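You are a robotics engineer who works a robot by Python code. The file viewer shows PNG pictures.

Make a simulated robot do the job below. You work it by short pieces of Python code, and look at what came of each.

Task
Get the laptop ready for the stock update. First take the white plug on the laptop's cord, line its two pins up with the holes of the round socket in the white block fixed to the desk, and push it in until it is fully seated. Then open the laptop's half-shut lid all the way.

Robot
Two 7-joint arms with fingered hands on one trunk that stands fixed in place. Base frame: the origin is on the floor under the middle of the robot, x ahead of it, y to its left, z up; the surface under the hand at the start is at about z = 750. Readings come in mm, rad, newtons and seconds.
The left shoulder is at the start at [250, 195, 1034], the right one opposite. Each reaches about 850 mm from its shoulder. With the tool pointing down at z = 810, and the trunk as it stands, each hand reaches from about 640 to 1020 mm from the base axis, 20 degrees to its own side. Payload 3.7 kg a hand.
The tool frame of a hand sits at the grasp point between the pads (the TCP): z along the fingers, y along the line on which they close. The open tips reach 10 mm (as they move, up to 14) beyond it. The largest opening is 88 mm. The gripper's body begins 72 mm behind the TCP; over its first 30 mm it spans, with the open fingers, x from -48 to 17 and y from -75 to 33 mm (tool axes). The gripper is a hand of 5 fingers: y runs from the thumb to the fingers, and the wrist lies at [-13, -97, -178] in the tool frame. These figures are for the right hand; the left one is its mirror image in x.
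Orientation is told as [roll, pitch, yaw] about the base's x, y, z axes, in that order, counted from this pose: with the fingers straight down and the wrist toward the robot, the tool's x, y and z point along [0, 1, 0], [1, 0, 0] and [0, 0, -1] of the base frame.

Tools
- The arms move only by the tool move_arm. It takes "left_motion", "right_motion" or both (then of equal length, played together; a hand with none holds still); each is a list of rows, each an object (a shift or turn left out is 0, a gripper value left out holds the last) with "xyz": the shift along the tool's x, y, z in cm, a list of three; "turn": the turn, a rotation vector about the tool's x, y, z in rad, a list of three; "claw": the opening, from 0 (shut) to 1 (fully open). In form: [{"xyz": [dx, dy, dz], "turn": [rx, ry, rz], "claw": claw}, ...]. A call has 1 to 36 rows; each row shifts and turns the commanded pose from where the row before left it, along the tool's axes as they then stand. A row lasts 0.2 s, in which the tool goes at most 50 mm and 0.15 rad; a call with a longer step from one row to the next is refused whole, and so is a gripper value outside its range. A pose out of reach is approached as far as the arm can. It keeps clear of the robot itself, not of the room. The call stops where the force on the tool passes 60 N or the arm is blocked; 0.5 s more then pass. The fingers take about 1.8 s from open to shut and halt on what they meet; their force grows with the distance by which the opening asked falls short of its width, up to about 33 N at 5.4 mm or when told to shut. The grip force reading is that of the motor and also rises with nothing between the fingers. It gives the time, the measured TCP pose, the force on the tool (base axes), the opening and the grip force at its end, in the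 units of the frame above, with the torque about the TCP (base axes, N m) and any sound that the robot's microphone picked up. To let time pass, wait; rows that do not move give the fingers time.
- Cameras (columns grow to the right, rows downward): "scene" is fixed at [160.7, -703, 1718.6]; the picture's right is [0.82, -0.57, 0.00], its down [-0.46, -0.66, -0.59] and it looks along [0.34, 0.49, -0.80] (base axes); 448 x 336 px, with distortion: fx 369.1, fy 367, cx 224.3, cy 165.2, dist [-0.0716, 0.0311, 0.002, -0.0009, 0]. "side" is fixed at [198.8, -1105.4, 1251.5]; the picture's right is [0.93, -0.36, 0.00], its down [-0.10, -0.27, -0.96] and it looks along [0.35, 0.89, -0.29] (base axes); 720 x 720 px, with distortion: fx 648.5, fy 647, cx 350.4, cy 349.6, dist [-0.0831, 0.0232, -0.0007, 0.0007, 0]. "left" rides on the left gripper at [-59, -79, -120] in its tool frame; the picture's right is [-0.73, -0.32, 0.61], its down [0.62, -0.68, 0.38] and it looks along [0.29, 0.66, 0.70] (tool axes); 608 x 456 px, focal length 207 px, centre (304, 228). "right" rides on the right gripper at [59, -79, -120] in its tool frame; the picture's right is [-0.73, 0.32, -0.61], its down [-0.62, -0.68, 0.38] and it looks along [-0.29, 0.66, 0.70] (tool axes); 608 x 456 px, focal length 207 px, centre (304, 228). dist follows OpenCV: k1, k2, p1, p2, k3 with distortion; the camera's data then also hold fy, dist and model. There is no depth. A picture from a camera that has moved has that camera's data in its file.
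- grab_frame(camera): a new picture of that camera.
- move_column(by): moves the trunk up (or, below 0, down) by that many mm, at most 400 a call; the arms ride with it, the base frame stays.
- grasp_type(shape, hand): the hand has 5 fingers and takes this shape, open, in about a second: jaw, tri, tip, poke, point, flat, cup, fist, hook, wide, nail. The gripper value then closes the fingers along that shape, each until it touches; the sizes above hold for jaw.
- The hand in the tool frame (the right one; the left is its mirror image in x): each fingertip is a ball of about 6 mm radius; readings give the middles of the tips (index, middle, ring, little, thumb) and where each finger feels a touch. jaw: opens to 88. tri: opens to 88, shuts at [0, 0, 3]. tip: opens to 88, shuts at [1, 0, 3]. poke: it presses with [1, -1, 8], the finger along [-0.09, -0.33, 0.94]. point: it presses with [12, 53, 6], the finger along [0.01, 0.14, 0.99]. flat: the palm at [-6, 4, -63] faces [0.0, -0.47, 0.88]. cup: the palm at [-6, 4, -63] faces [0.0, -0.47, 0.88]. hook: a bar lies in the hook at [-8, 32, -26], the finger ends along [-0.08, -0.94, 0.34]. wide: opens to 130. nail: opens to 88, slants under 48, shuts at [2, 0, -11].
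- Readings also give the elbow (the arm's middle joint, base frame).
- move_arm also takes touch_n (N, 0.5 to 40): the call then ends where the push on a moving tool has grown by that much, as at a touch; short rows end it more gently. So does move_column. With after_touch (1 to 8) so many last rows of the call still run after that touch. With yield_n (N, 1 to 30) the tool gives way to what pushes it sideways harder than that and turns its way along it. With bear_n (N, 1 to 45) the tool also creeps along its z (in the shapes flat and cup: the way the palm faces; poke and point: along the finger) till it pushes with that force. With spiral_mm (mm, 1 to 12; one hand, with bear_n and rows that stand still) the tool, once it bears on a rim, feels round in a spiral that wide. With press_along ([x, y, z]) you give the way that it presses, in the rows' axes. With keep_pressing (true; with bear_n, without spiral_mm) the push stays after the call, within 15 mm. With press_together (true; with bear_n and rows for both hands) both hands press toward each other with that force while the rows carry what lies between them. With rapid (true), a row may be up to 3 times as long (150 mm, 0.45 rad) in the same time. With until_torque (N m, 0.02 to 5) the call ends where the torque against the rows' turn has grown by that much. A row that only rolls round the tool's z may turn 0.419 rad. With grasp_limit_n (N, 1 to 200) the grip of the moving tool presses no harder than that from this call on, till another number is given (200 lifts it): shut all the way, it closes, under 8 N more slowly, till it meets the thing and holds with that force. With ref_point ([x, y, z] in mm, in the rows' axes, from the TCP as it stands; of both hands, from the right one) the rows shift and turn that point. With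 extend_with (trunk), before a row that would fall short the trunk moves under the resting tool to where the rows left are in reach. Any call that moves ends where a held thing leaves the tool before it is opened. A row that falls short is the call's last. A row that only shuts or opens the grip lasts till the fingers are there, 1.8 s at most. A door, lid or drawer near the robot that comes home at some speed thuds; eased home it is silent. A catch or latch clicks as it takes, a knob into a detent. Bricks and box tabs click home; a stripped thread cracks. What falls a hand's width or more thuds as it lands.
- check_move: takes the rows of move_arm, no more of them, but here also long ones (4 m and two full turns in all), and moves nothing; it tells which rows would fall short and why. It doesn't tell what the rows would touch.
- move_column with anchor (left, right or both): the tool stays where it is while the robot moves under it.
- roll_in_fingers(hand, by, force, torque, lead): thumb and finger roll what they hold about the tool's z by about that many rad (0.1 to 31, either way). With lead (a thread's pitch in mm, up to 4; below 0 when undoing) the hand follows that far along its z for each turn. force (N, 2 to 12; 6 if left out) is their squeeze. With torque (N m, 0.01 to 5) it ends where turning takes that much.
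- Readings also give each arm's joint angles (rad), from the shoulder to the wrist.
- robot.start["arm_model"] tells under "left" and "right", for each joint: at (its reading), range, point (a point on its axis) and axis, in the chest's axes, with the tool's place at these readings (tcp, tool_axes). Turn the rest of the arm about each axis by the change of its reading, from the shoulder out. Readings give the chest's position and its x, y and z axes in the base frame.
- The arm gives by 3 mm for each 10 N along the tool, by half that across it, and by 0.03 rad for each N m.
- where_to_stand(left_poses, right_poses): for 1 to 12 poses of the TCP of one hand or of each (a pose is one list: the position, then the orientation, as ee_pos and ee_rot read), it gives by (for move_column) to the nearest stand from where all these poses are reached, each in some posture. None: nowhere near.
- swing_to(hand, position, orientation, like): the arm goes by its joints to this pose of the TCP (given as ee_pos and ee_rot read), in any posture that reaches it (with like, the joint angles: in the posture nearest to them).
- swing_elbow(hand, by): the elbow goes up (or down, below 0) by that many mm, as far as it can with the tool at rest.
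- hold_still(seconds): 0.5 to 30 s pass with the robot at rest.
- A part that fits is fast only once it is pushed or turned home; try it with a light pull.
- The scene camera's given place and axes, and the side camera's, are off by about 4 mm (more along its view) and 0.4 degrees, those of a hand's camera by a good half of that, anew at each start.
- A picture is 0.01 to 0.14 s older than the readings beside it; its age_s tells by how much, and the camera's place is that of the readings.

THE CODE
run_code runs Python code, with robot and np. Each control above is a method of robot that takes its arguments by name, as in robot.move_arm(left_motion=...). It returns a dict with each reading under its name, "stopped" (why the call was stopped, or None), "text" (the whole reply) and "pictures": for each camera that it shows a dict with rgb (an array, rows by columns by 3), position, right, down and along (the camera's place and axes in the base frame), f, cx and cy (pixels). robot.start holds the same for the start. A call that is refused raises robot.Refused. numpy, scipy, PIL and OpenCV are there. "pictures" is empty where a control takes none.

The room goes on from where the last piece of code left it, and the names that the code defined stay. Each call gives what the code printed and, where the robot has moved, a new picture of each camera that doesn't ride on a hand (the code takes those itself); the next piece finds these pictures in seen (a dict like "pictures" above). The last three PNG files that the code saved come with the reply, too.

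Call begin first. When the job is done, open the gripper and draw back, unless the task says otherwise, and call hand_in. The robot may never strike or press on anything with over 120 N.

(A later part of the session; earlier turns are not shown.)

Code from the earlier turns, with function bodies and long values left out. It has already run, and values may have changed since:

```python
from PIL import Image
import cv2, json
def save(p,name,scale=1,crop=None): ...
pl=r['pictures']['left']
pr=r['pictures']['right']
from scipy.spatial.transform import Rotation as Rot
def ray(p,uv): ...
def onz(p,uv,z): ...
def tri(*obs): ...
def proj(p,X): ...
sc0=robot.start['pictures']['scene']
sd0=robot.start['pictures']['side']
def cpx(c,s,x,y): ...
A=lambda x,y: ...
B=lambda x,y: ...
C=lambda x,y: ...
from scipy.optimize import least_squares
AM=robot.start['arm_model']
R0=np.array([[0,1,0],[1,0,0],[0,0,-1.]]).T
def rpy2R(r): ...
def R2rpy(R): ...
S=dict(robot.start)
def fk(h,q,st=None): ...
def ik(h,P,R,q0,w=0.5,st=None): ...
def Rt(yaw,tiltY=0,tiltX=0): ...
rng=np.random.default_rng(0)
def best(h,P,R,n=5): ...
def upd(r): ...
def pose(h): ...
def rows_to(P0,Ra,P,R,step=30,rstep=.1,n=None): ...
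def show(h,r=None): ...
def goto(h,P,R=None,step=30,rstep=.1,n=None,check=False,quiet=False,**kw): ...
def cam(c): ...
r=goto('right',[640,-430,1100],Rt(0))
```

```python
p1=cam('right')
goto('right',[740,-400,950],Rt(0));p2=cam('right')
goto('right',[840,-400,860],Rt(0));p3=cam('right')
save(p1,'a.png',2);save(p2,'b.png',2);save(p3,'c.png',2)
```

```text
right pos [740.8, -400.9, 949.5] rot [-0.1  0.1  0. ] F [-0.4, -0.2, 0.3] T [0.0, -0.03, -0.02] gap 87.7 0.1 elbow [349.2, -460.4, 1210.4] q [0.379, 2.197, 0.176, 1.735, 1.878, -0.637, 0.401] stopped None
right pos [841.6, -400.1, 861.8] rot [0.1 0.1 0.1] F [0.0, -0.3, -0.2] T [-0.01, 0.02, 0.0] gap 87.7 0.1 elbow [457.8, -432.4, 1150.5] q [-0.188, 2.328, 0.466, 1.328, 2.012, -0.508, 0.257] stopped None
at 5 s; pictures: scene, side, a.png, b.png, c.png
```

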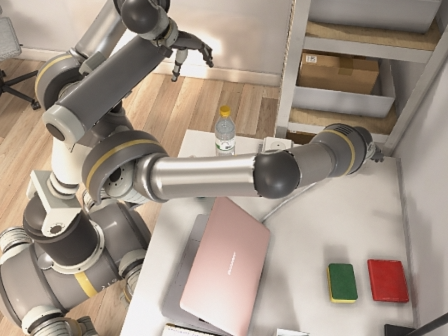

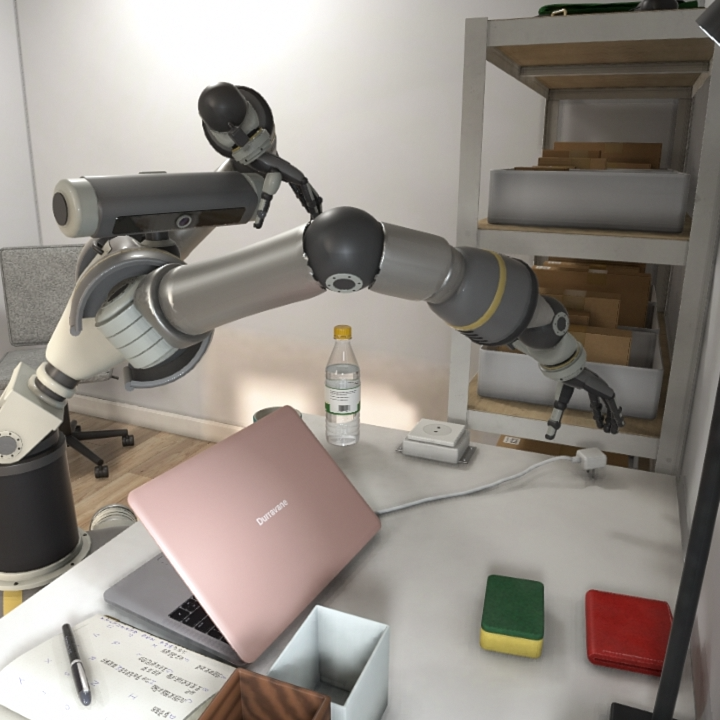

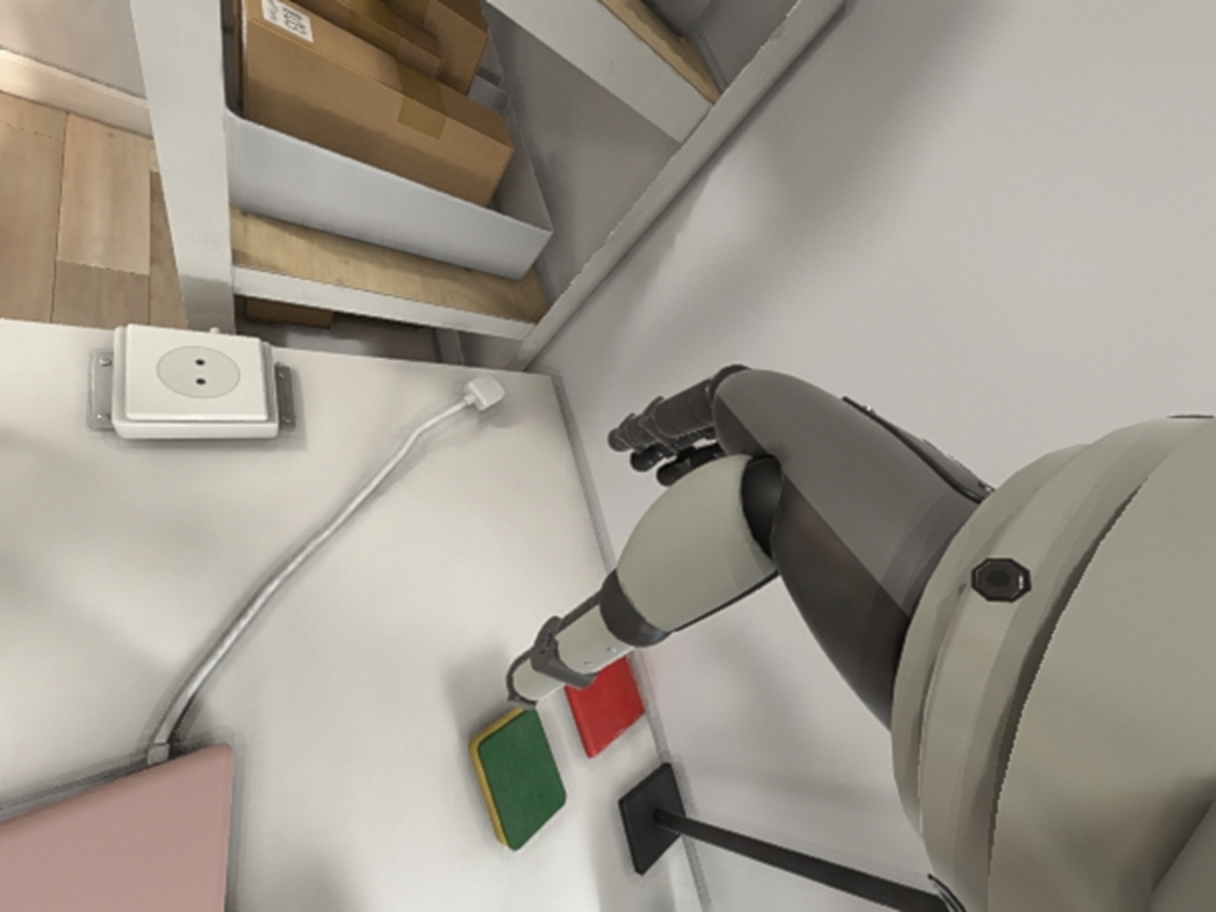

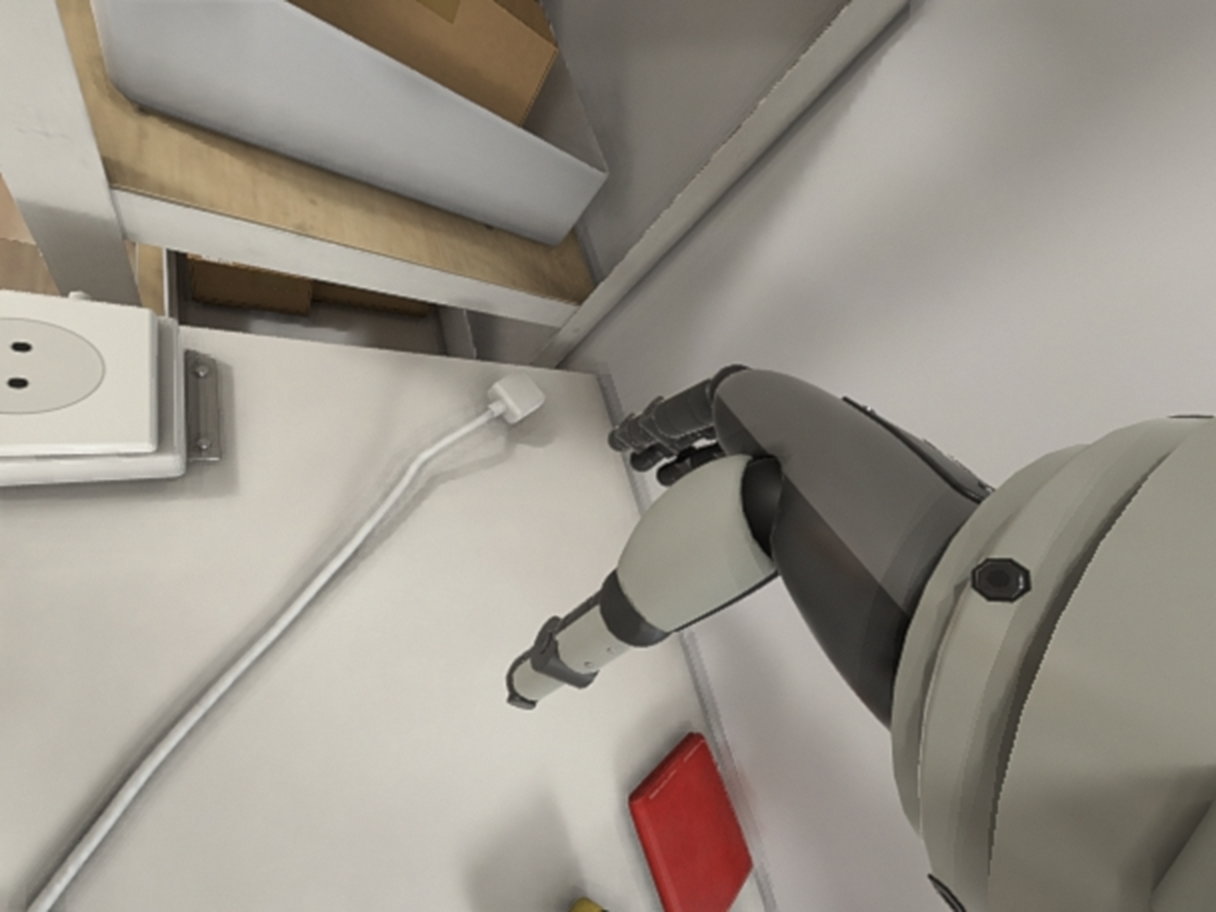

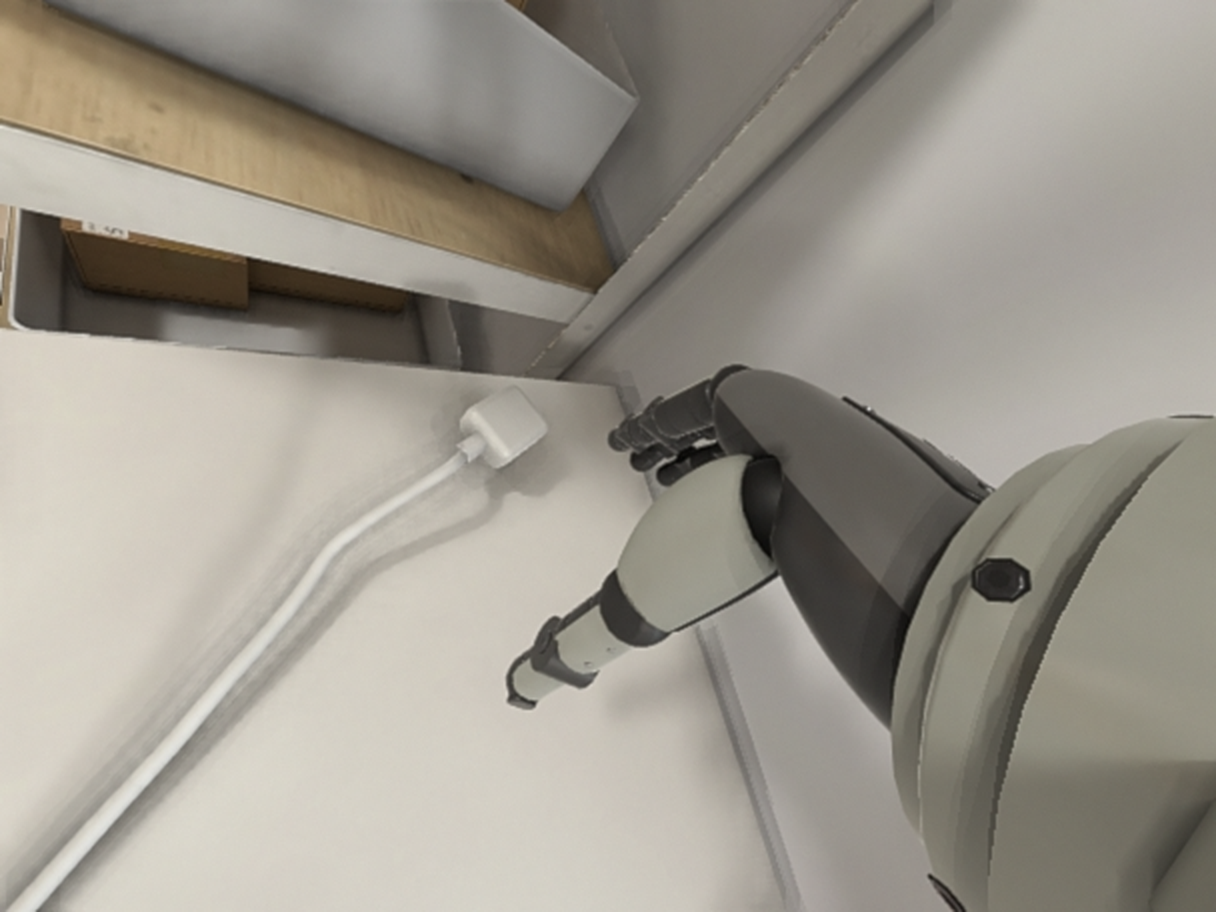

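```python
goto('right',[910,-435,815],Rt(0));p4=cam('right')
goto('right',[850,-450,790],Rt(0),check=True)
goto('right',[850,-450,790],Rt(0));p5=cam('right')
def crop_at(p,X,name,half=35,s=12):
    u,v=proj(p,X)[0];c=(int(u-half),int(v-half),int(u-half)+2*half,int(v-half)+2*half)
    save(p,name,s,c);print(name,c);return lambda x,y:(p,cpx(c,s,x,y))
PL=[920,-359,779]
c3=crop_at(p3,PL,'a.png',45,10);c4=crop_at(p4,PL,'b.png',45,10);c5=crop_at(p5,PL,'c.png',45,10)
```

```text
right pos [907.9, -435.0, 815.6] rot [0.1 0.1 0.1] F [0.0, 0.3, 1.4] T [-0.03, -0.03, 0.0] gap 87.7 0.1 elbow [514.7, -393.4, 1063.6] q [-0.627, 2.44, 0.813, 0.744, 2.264, -0.641, -0.171] stopped None
every row is in reach
right fingertips at the last pose, as now bent (base frame): [[900.0, -445.0, 788.0], [901.0, -459.0, 787.0], [901.0, -473.0, 790.0], [899.0, -486.0, 806.0], [801.0, -450.0, 788.0]]
right pos [851.9, -450.2, 789.2] rot [-0.2 -0.2 -0.1] F [0.5, 0.5, 0.0] T [-0.01, 0.04, 0.01] gap 87.7 0.1 elbow [472.4, -436.3, 1094.3] q [-0.45, 2.279, 0.59, 1.126, 2.133, -0.44, 0.005] stopped None
a.png (210, 167, 300, 257)
b.png (161, 167, 251, 257)
c.png (196, 102, 286, 192)
at 8 s; pictures: scene, side, a.png, b.png, c.png
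```

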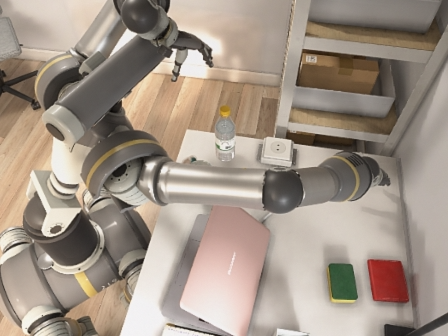

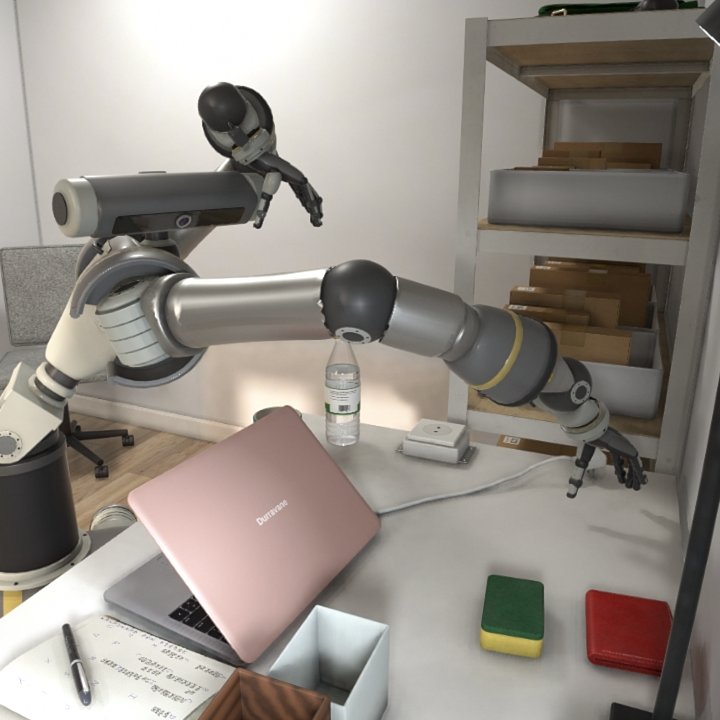

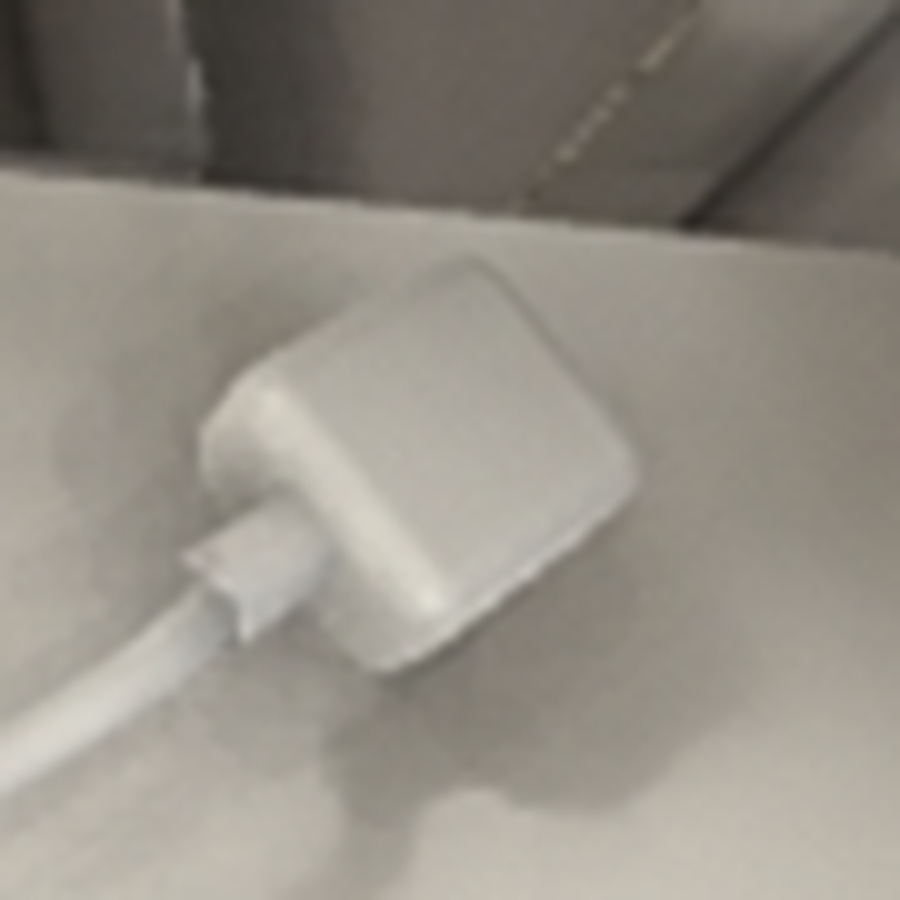

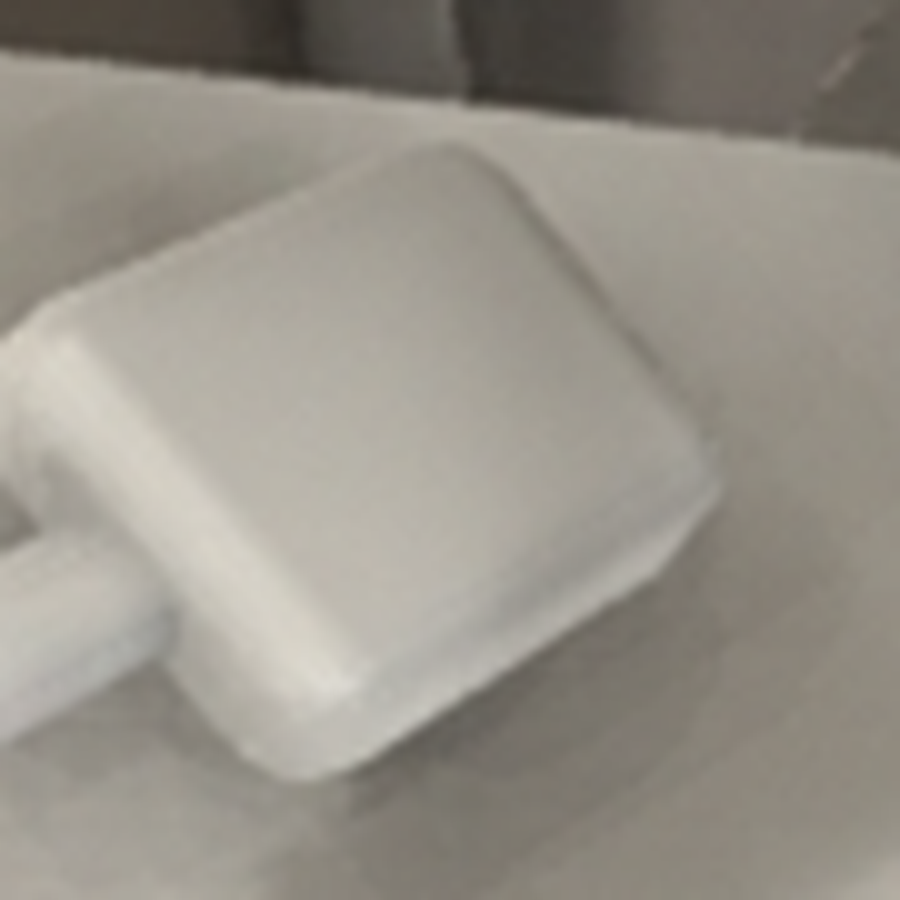

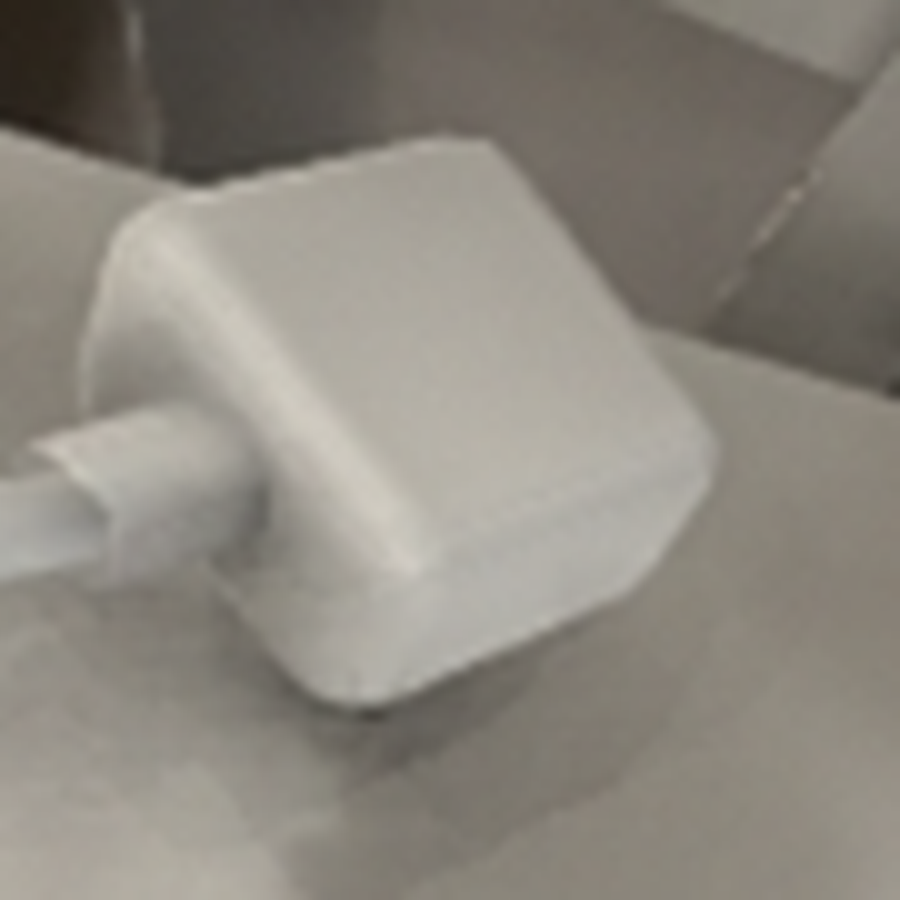

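```python
sil=[c3(*a) for a in [(200,440),(235,392),(270,352),(370,302),(465,260),(500,280),(570,370),(638,468),(630,498),(520,585),(390,672),(350,650),(205,475)]]
sil+=[c4(*a) for a in [(50,300),(250,217),(430,143),(480,155),(600,305),(718,470),(716,495),(660,575),(500,678),(310,780),(250,758),(170,660),(5,470),(5,335)]]
sil+=[c5(*a) for a in [(82,370),(110,250),(160,200),(300,166),(440,136),(495,145),(610,300),(718,440),(712,485),(635,590),(500,655),(370,708),(320,695),(225,595)]]
def boxres(rays,c,R,hd,r):
    out=[]
    for o,v in rays:
        t0=(c-o)@v;t=t0+np.linspace(-40,40,401)
        X=((o+t[:,None]*v)-c)@R
        q=np.abs(X)-(hd-r)
        d=np.linalg.norm(np.maximum(q,0),axis=1)+np.minimum(q.max(1),0)-r
        out.append(d.min())
    return np.array(out)
rays=[ray(*s) for s in sil]
def f(x): return boxres(rays,x[:3],Rot.from_euler('xyz',x[3:6]).as_matrix(),x[6:9],x[9])
s=least_squares(f,[920,-359,779,0,-.15,0,18,18,11,4],diff_step=None,x_scale=[1,1,1,.05,.05,.05,1,1,1,1])
print(s.x[:3].round(1),np.degrees(s.x[3:6]).round(1),s.x[6:].round(1),s.fun.round(1))
fit0=s.x
print('relief end',tri(c3(215,598),c5(70,515)))
def blob(p,uv,w=4):
    g=np.array(p['rgb'],float).mean(2);u,v=int(round(uv[0])),int(round(uv[1]))
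    a=g[v-w:v+w+1,u-w:u+w+1];bg=np.percentile(a,75);m=np.clip(bg-a-.15*(bg-a.min()),0,None)
    yy,xx=np.mgrid[v-w:v+w+1,u-w:u+w+1];return ((m*xx).sum()/m.sum(),(m*yy).sum()/m.sum())
H1=tri((pr,blob(pr,C(305,192)[1],3)),(p1,blob(p1,(99.7,180.7))),(p2,blob(p2,(10,173.3),8)))
H2=tri((pr,blob(pr,C(314,237)[1],3)),(p1,blob(p1,(99.7,190.3))),(p2,blob(p2,(8.4,191.3),8)))
print(H1,H2)
print(blob(sd0,A(1245,428)[1],2), onz(*A(1248,452),750),onz(*A(1280,468),750))
```

```text
[ 911.9 -355.7  785. ] [  0.   -6.6 -16.3] [18.5 17.6 11.7  4.7] [-0.3 -0.6  0.3 -0.3 -0.5  0.2  0.2  0.2  0.3  0.2  0.  -0.6 -0.2  0.4
  0.3  0.4  0.3 -0.1 -0.4 -0.4 -0.4 -0.3 -0.5  0.  -0.1  0.4  0.6 -0.
  0.2 -0.4 -0.2 -0.3 -0.1 -0.4  0.4  0.5  0.1  0.3  0.1 -0.1  0.7]
relief end (array([ 881.1, -347.2,  784.1]), [0.5, 0.5])
(array([ 733.5, -165.6,  789.4]), [0.2, 0.5, 0.3]) (array([ 719.9, -179.2,  789.7]), [0.2, 0.5, 0.3])
(np.float64(587.834191555098), np.float64(471.1457260556127)) [ 905.7872658  -362.01252401  750.        ] [ 907.5837123 -372.8353031  750.       ]
at 8 s; pictures: none, as the robot has not moved
```

```python
PC=fit0[:3].copy()
qn=np.array(S['right_joint angles'])
for yaw,ty,tx in [(74,0,0),(74,-10,0),(74,-20,0),(74,-25,0),(74,-30,0),(74,-35,0),(74,-40,0),(74,-20,-10),(74,-20,10)]:
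    R=Rt(yaw,ty,tx);q,e=ik('right',PC,R,qn,w=.3)
    pts=fk('right',q)[0]
    print(yaw,ty,tx,R[:,2].round(2),round(e,1),q.round(2),pts[[3,5]].round().tolist(),np.linalg.norm(pts[5]-pts[1]).round(),robot.where_to_stand(right_poses=[[*PC,*R2rpy(R)]])['text'])
goto('right',PC,Rt(74,-30),check=True)
goto('right',PC,Rt(74,-20),check=True)
```

```text
74 0 0 [ 0.  0. -1.] 44.7 [-0.94  2.54  1.57  0.46  2.23 -1.24 -1.56] [[539.0, -361.0, 1001.0], [836.0, -435.0, 966.0]] 637.0 by: None
74 -10 0 [ 0.17 -0.05 -0.98] 23.3 [-0.94  2.54  1.57  0.46  2.24 -1.17 -1.65] [[538.0, -361.0, 999.0], [836.0, -434.0, 963.0]] 637.0 by: None
74 -20 0 [ 0.33 -0.09 -0.94] 2.2 [-0.95  2.54  1.57  0.46  2.27 -1.1  -1.76] [[538.0, -361.0, 996.0], [835.0, -434.0, 956.0]] 637.0 by: None
74 -25 0 [ 0.41 -0.12 -0.91] 0.0 [-0.87  2.46  1.28  0.65  2.51 -0.91 -1.82] [[525.0, -384.0, 1013.0], [824.0, -431.0, 952.0]] 626.0 by: None
74 -30 0 [ 0.48 -0.14 -0.87] 0.0 [-0.87  2.38  1.31  0.8   2.46 -0.78 -1.82] [[510.0, -405.0, 1013.0], [810.0, -427.0, 945.0]] 613.0 by: None
74 -35 0 [ 0.55 -0.16 -0.82] 0.0 [-0.89  2.32  1.35  0.92  2.4  -0.67 -1.83] [[497.0, -419.0, 1010.0], [797.0, -423.0, 938.0]] 600.0 by: 0.0
74 -40 0 [ 0.62 -0.18 -0.77] 0.0 [-0.52  2.54  0.33  1.01  0.69  0.54  0.46] [[525.0, -377.0, 1091.0], [785.0, -420.0, 929.0]] 589.0 by: 0.0
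74 -20 -10 [ 0.37  0.07 -0.93] 9.0 [-0.99  2.54  1.57  0.38  2.49 -1.16 -1.93] [[537.0, -361.0, 987.0], [825.0, -460.0, 939.0]] 640.0 by: None
74 -20 10 [ 0.28 -0.26 -0.93] 0.0 [-0.88  2.54  1.39  0.57  2.17 -1.01 -1.58] [[540.0, -361.0, 1013.0], [842.0, -403.0, 970.0]] 631.0 by: None
every row is in reach
right fingertips at the last pose, as now bent (base frame): [[922.0, -308.0, 782.0], [934.0, -310.0, 788.0], [944.0, -313.0, 798.0], [947.0, -316.0, 818.0], [898.0, -404.0, 785.0]]
every row is in reach
right fingertips at the last pose, as now bent (base frame): [[921.0, -307.0, 782.0], [934.0, -310.0, 786.0], [946.0, -314.0, 794.0], [952.0, -317.0, 813.0], [898.0, -404.0, 785.0]]
at 8 s; pictures: scene, side
```

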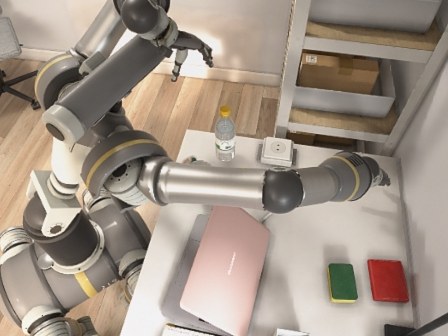

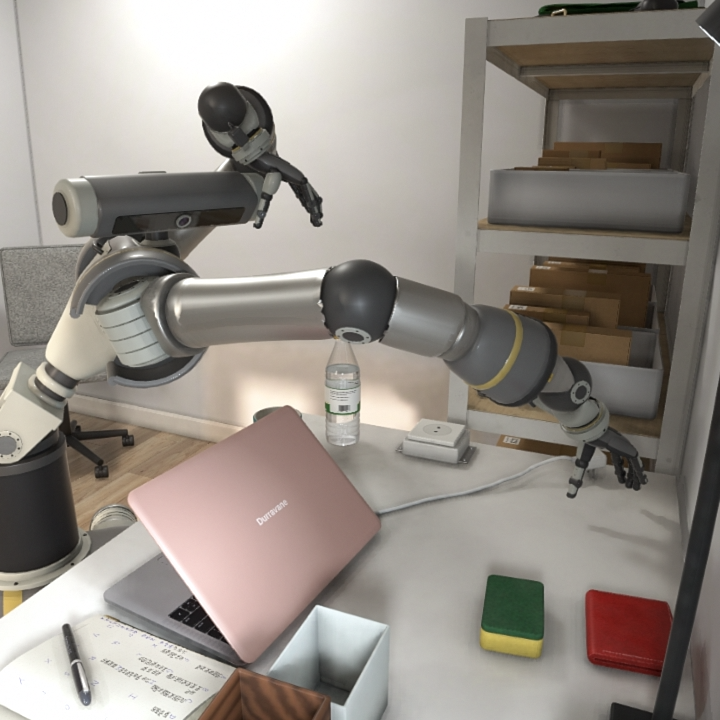

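```python
goto('right',[840,-430,860],Rt(0))
RG=Rt(74,-23)
goto('right',[850,-350,860],RG,check=True)
goto('right',[850,-350,860],RG)
upd(robot.grasp_type(shape='tri',hand='right'));print(S['right_fingertips'],S['right_finger_gap'])
def claw(h,c,**kw):
    r=upd(robot.move_arm(**{h+'_motion':[{'claw':c}]},**kw));print(c,S[h+'_finger_gap'],S[h+'_finger_force'],S[h+'_fingertips'],S['stopped']);return r
claw('right',.39);pa=cam('right');claw('right',.65)
save(pa,'a.png',2)
```

```text
right pos [839.0, -430.1, 858.5] rot [0. 0. 0.] F [-0.3, 0.1, -0.4] T [0.0, -0.02, -0.01] gap 87.7 0.0 elbow [451.2, -441.4, 1139.3] q [-0.222, 2.276, 0.503, 1.271, 2.054, -0.531, 0.143] stopped None
every row is in reach
right fingertips at the last pose, as now bent (base frame): [[860.0, -302.0, 859.0], [873.0, -305.0, 863.0], [884.0, -308.0, 871.0], [889.0, -311.0, 891.0], [837.0, -398.0, 861.0]]
right pos [850.2, -350.3, 862.3] rot [-23.1  -0.1  74.1] F [0.3, 1.0, -0.1] T [0.03, 0.0, 0.0] gap 87.7 0.1 elbow [462.5, -450.2, 1068.8] q [-0.593, 2.189, 1.162, 1.166, 2.347, -0.864, -1.506] stopped None
[[7.2, 49.3, 2.2], [-6.9, 49.9, 3.0], [-20.7, -5.4, -40.6], [-30.8, -8.0, -47.5], [-0.1, -49.6, 1.1]] 86.2
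0.39 33.3 0.0 [[7.3, 23.0, 3.2], [-7.0, 22.7, 3.0], [-20.7, -6.2, -45.2], [-30.9, -7.7, -52.5], [0.8, -22.8, 3.0]] None
0.65 56.3 0.0 [[6.8, 33.9, 3.4], [-7.0, 34.7, 3.4], [-20.7, -6.2, -45.2], [-30.9, -7.7, -52.5], [-0.7, -35.7, 2.1]] None
at 15 s; pictures: scene, side, a.png
```

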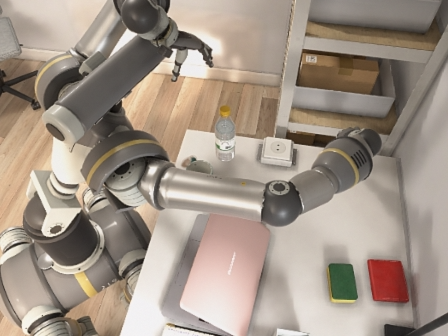

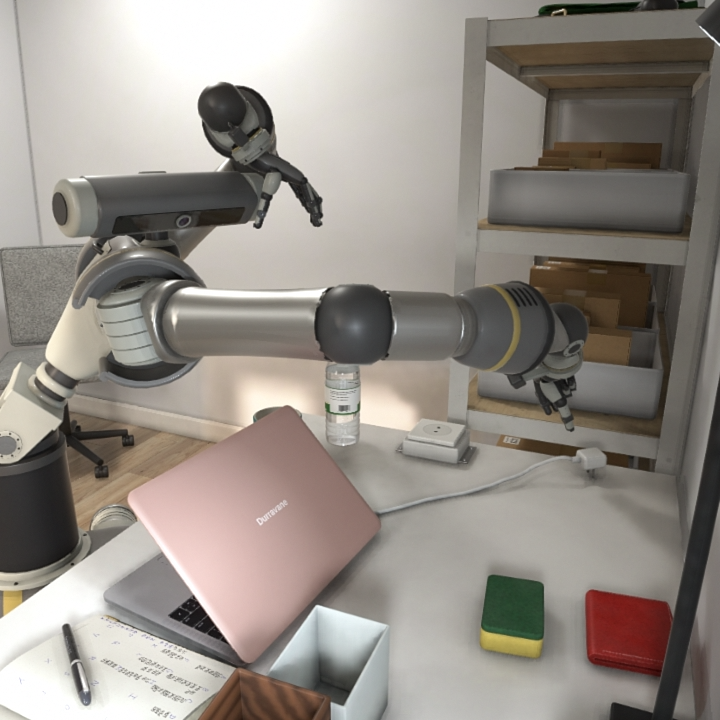

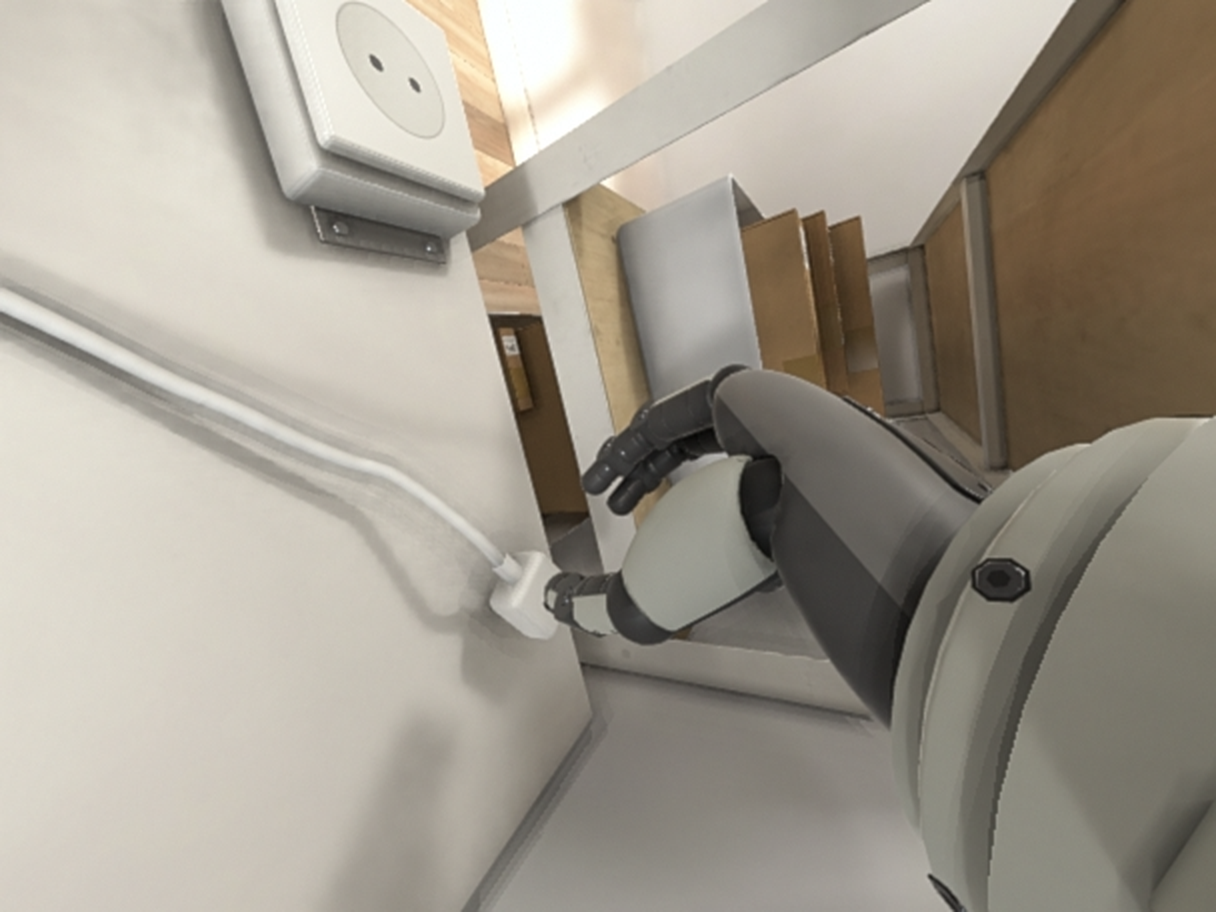

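```python
claw('right',.75)
goto('right',[895,-351,822],RG);p6=cam('right')
def boxpts(c,R,hd):
    E=[]
    for ax in range(3):
        for s1 in(-1,1):
            for s2 in(-1,1):
                a=np.zeros(3);o=[i for i in range(3) if i!=ax];a[o[0]]=s1*hd[o[0]];a[o[1]]=s2*hd[o[1]]
                b=a.copy();a[ax]=-hd[ax];b[ax]=hd[ax];E.append((c+R@a,c+R@b))
    return E
def overlay(p,X,name,segs=(),pts=(),half=50,s=9):
    u,v=proj(p,X)[0];c=(int(u-half),int(v-half),int(u-half)+2*half,int(v-half)+2*half)
    im=np.array(Image.fromarray(np.array(p['rgb'],np.uint8)).crop(c).resize((2*half*s,2*half*s),Image.LANCZOS)).copy()
    T=lambda X:tuple(int(round(z)) for z in (proj(p,X)[0]-c[:2]+.5)*s-.5)
    for a,b in segs: cv2.line(im,T(a),T(b),(255,0,0),1,cv2.LINE_AA)
    for a in pts: cv2.circle(im,T(a),4,(0,200,0),-1)
    Image.fromarray(im).save(name);return lambda x,y:(p,cpx(c,s,x,y))
RP=Rot.from_euler('xyz',fit0[3:6]).as_matrix()
def tips(h):
    P,R=pose(h);return [P+R@np.array(t) for t in S[h+'_fingertips']]
c6=overlay(p6,PC,'a.png',boxpts(PC,RP,fit0[6:9]),tips('right'),half=60,s=8)
```

```text
0.75 66.1 0.0 [[8.3, 39.0, 2.2], [-6.8, 38.8, 3.0], [-20.7, -6.2, -45.2], [-30.9, -7.7, -52.5], [0.7, -39.6, 3.4]] None
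right pos [894.1, -349.3, 821.8] rot [-23.   -0.3  74. ] F [-0.3, -0.4, -0.3] T [0.0, 0.01, -0.02] gap 66.4 0.0 elbow [508.1, -407.3, 1038.8] q [-0.763, 2.372, 1.241, 0.826, 2.452, -0.92, -1.679] stopped None
at 17 s; pictures: scene, side, a.png
```

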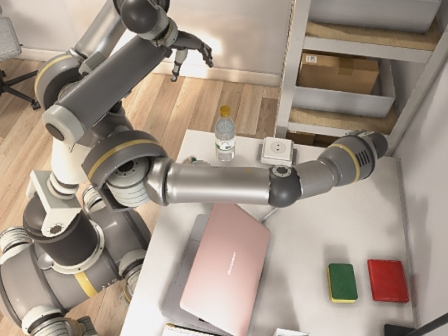

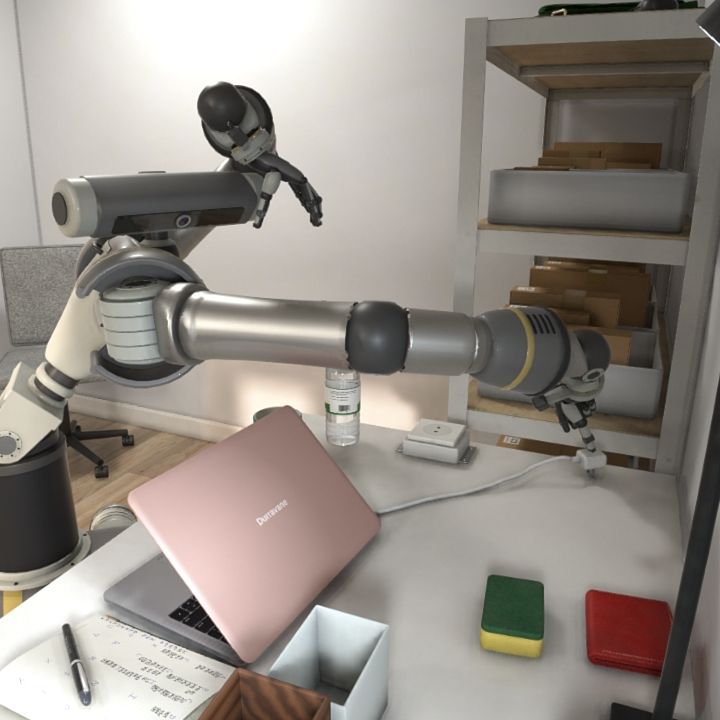

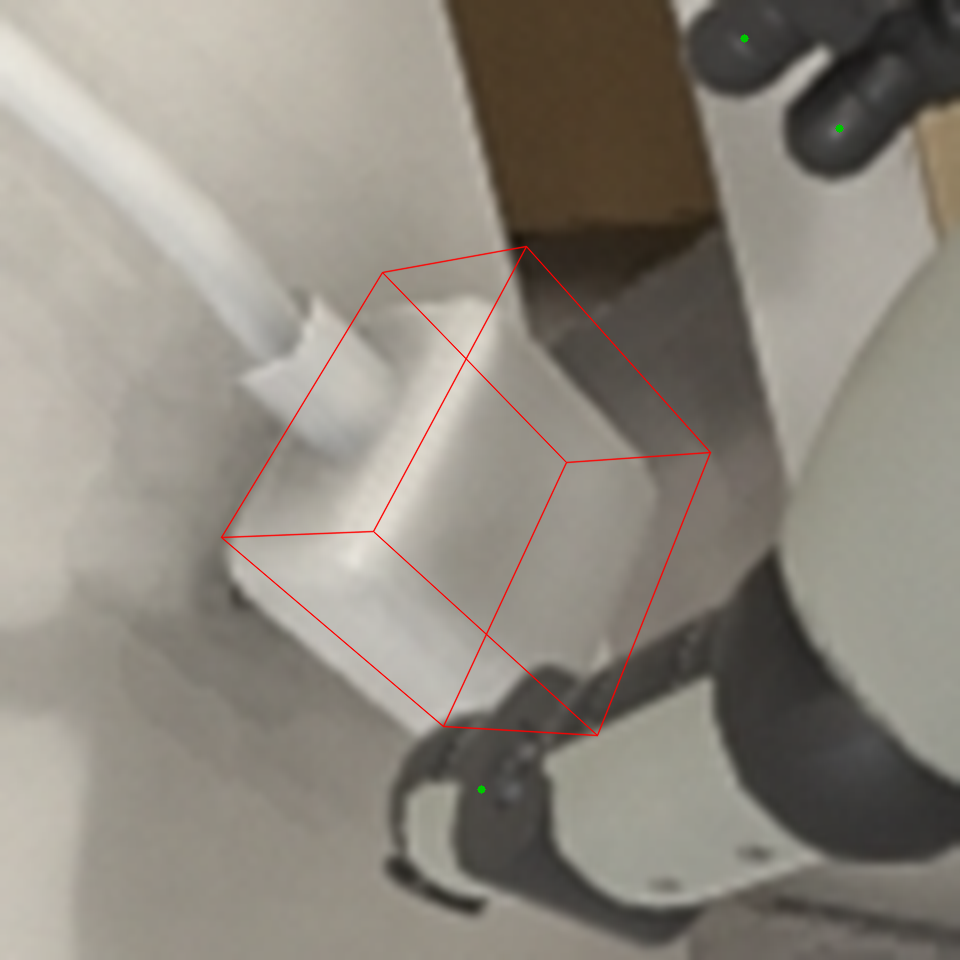

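```python
sil6=[c6(*a) for a in [(226,540),(232,580),(320,650),(410,725),(260,478),(380,310),(470,295),(505,305),(590,410),(658,490),(635,570),(612,635)]]
def corr(p,x):
    M=np.array([p['right'],p['down'],p['along']]).T
    q=dict(p);q['position']=np.array(p['position'])+M@x[:3]
    M2=M@Rot.from_rotvec(x[3:6]).as_matrix();q['right'],q['down'],q['along']=M2.T;return q
h1=[(pr,blob(pr,C(305,192)[1],3)),(p1,blob(p1,(99.7,180.7))),(p2,blob(p2,(10,173.3),8)),(pa,blob(pa,(207.3,42.5),7))]
h2=[(pr,blob(pr,C(314,237)[1],3)),(p1,blob(p1,(99.7,190.3))),(p2,blob(p2,(8.4,191.3),8)),(pa,blob(pa,(188,31),7))]
tp=tips('right');tipobs=[(c6(736,47),tp[0]),(c6(834,129),tp[1])]
def f(x):
    cx=x[10:16];rays=[ray(corr(p,cx),uv) for p,uv in sil+sil6]
    r=list(boxres(rays,x[:3],Rot.from_euler('xyz',x[3:6]).as_matrix(),x[6:9],x[9])/.5)
    for hh,X in((h1,x[16:19]),(h2,x[19:22])):
        for p,uv in hh: r+=list((proj(corr(p,cx),X)[0]-uv)/.4)
    for (p,uv),X in tipobs: r+=list((proj(corr(p,cx),X)[0]-uv)/.5)
    r+=list(cx[:3]/2.5)+list(cx[3:]/.004)
    return np.array(r)
s=least_squares(f,np.r_[fit0,np.zeros(6),H1[0],H2[0]],x_scale=[1,1,1,.05,.05,.05,1,1,1,1,1,1,1,.004,.004,.004]+[1]*6)
x=s.x;print(x[:3].round(1),np.degrees(x[3:6]).round(1),x[6:10].round(1),x[10:13].round(1),np.degrees(x[13:16]).round(2),x[16:].round(1));print(s.fun.round(1))
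fit1=x.copy();CX=x[10:16].copy();PC=x[:3].copy();RP=Rot.from_euler('xyz',x[3:6]).as_matrix()
c6=overlay(corr(p6,CX),PC,'a.png',boxpts(PC,RP,x[6:9]),tips('right'),half=60,s=8)
```

```text
[ 914.  -357.5  782.7] [ -0.7  -7.  -16.2] [18.7 17.5 11.5  4.7] [0.9 0.1 3.4] [-0.01  0.01 -0.39] [ 734.3 -168.7  787.1  720.9 -182.2  787.1]
[-0.6 -1.5  0.6 -0.5 -0.8  0.3  0.3  0.4  0.9  0.6  0.2 -1.6 -0.9  0.9
  0.8  0.9  0.5 -0.4 -0.7 -0.5 -0.6 -0.2 -0.7 -0.3 -0.4  0.6  0.9  0.4
  0.6 -0.1  0.3  0.1 -0.2 -1.2  0.3  0.6 -0.2  0.5  0.1 -0.1  1.4  0.6
  0.4 -0.6 -0.6  0.8  0.1 -0.   0.1 -1.9 -0.8  0.4  1.1  1.1 -0.3  1.4
 -0.8 -1.3  0.7 -0.   0.7  0.9 -0.2  1.5 -0.4 -1.3  0.6  0.1  0.7 -0.
 -2.8 -0.5 -0.2  0.4  0.   1.4 -0.   0.  -1.7]
at 17 s; pictures: a.png
```

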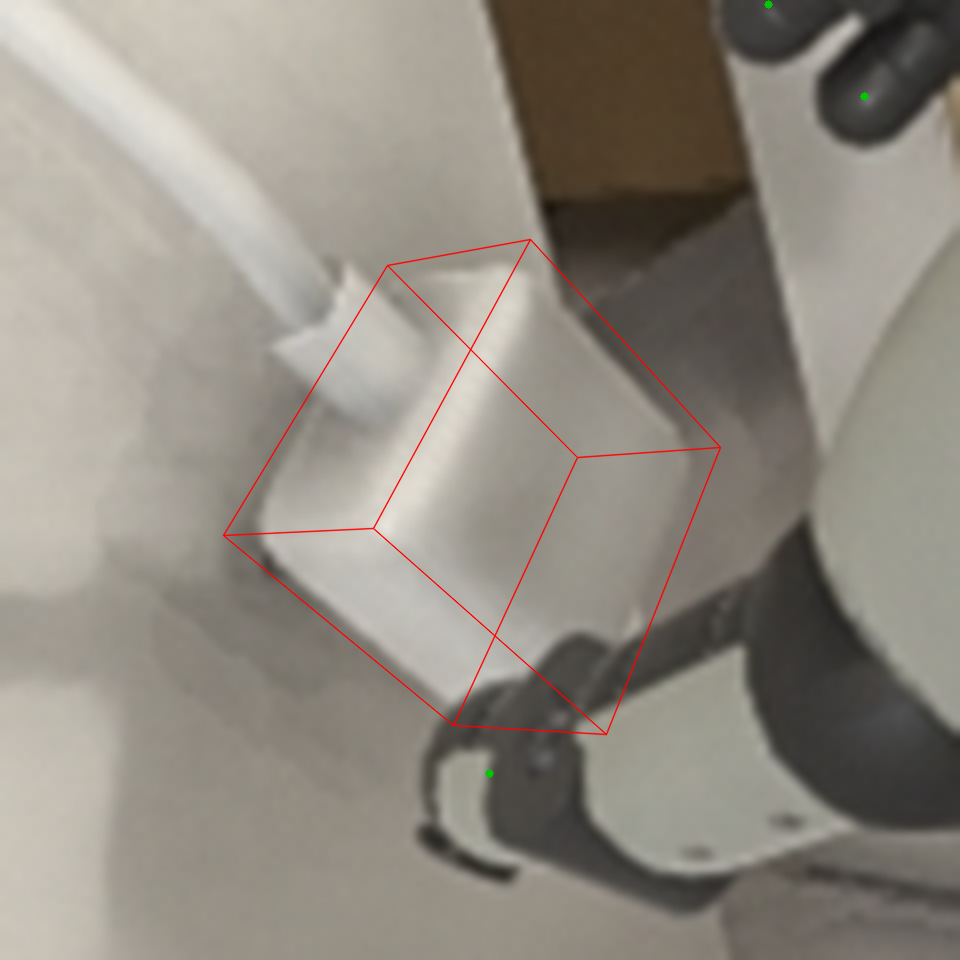

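```python
RG=Rt(73.8,-23)
PG=PC-3*RG[:,2]+np.array([0,0,.5])
print(PG)
goto('right',PG,RG,check=True)
goto('right',PG,RG,step=8,touch_n=4)
p7=cam('right')
P,R=pose('right');print('tips in plug frame',[((t-PC)@RP).round(1) for t in tips('right')])
c7=overlay(corr(p7,CX),PC,'a.png',boxpts(PC,RP,fit1[6:9]),tips('right'),half=70,s=7)
```

```text
[ 912.91247333 -357.2227781   786.00191627]
every row is in reach
right fingertips at the last pose, as now bent (base frame): [[920.0, -320.0, 780.0], [932.0, -324.0, 786.0], [914.0, -365.0, 837.0], [920.0, -368.0, 846.0], [904.0, -398.0, 784.0]]
right pos [913.7, -358.9, 786.8] rot [-22.9   0.2  74. ] F [-0.1, 0.4, 1.5] T [-0.01, 0.02, 0.01] gap 66.4 0.1 elbow [534.9, -368.5, 1007.9] q [-0.883, 2.515, 1.302, 0.517, 2.512, -1.009, -1.826] stopped None
tips in plug frame [array([-7. , 37.6, -0.1]), array([ 7.8, 37.4,  3.3]), array([ 8.1, -8. , 53.1]), array([15.9, -9.6, 62.9]), array([  1. , -41. ,   0.2])]
at 19 s; pictures: scene, side, a.png
```

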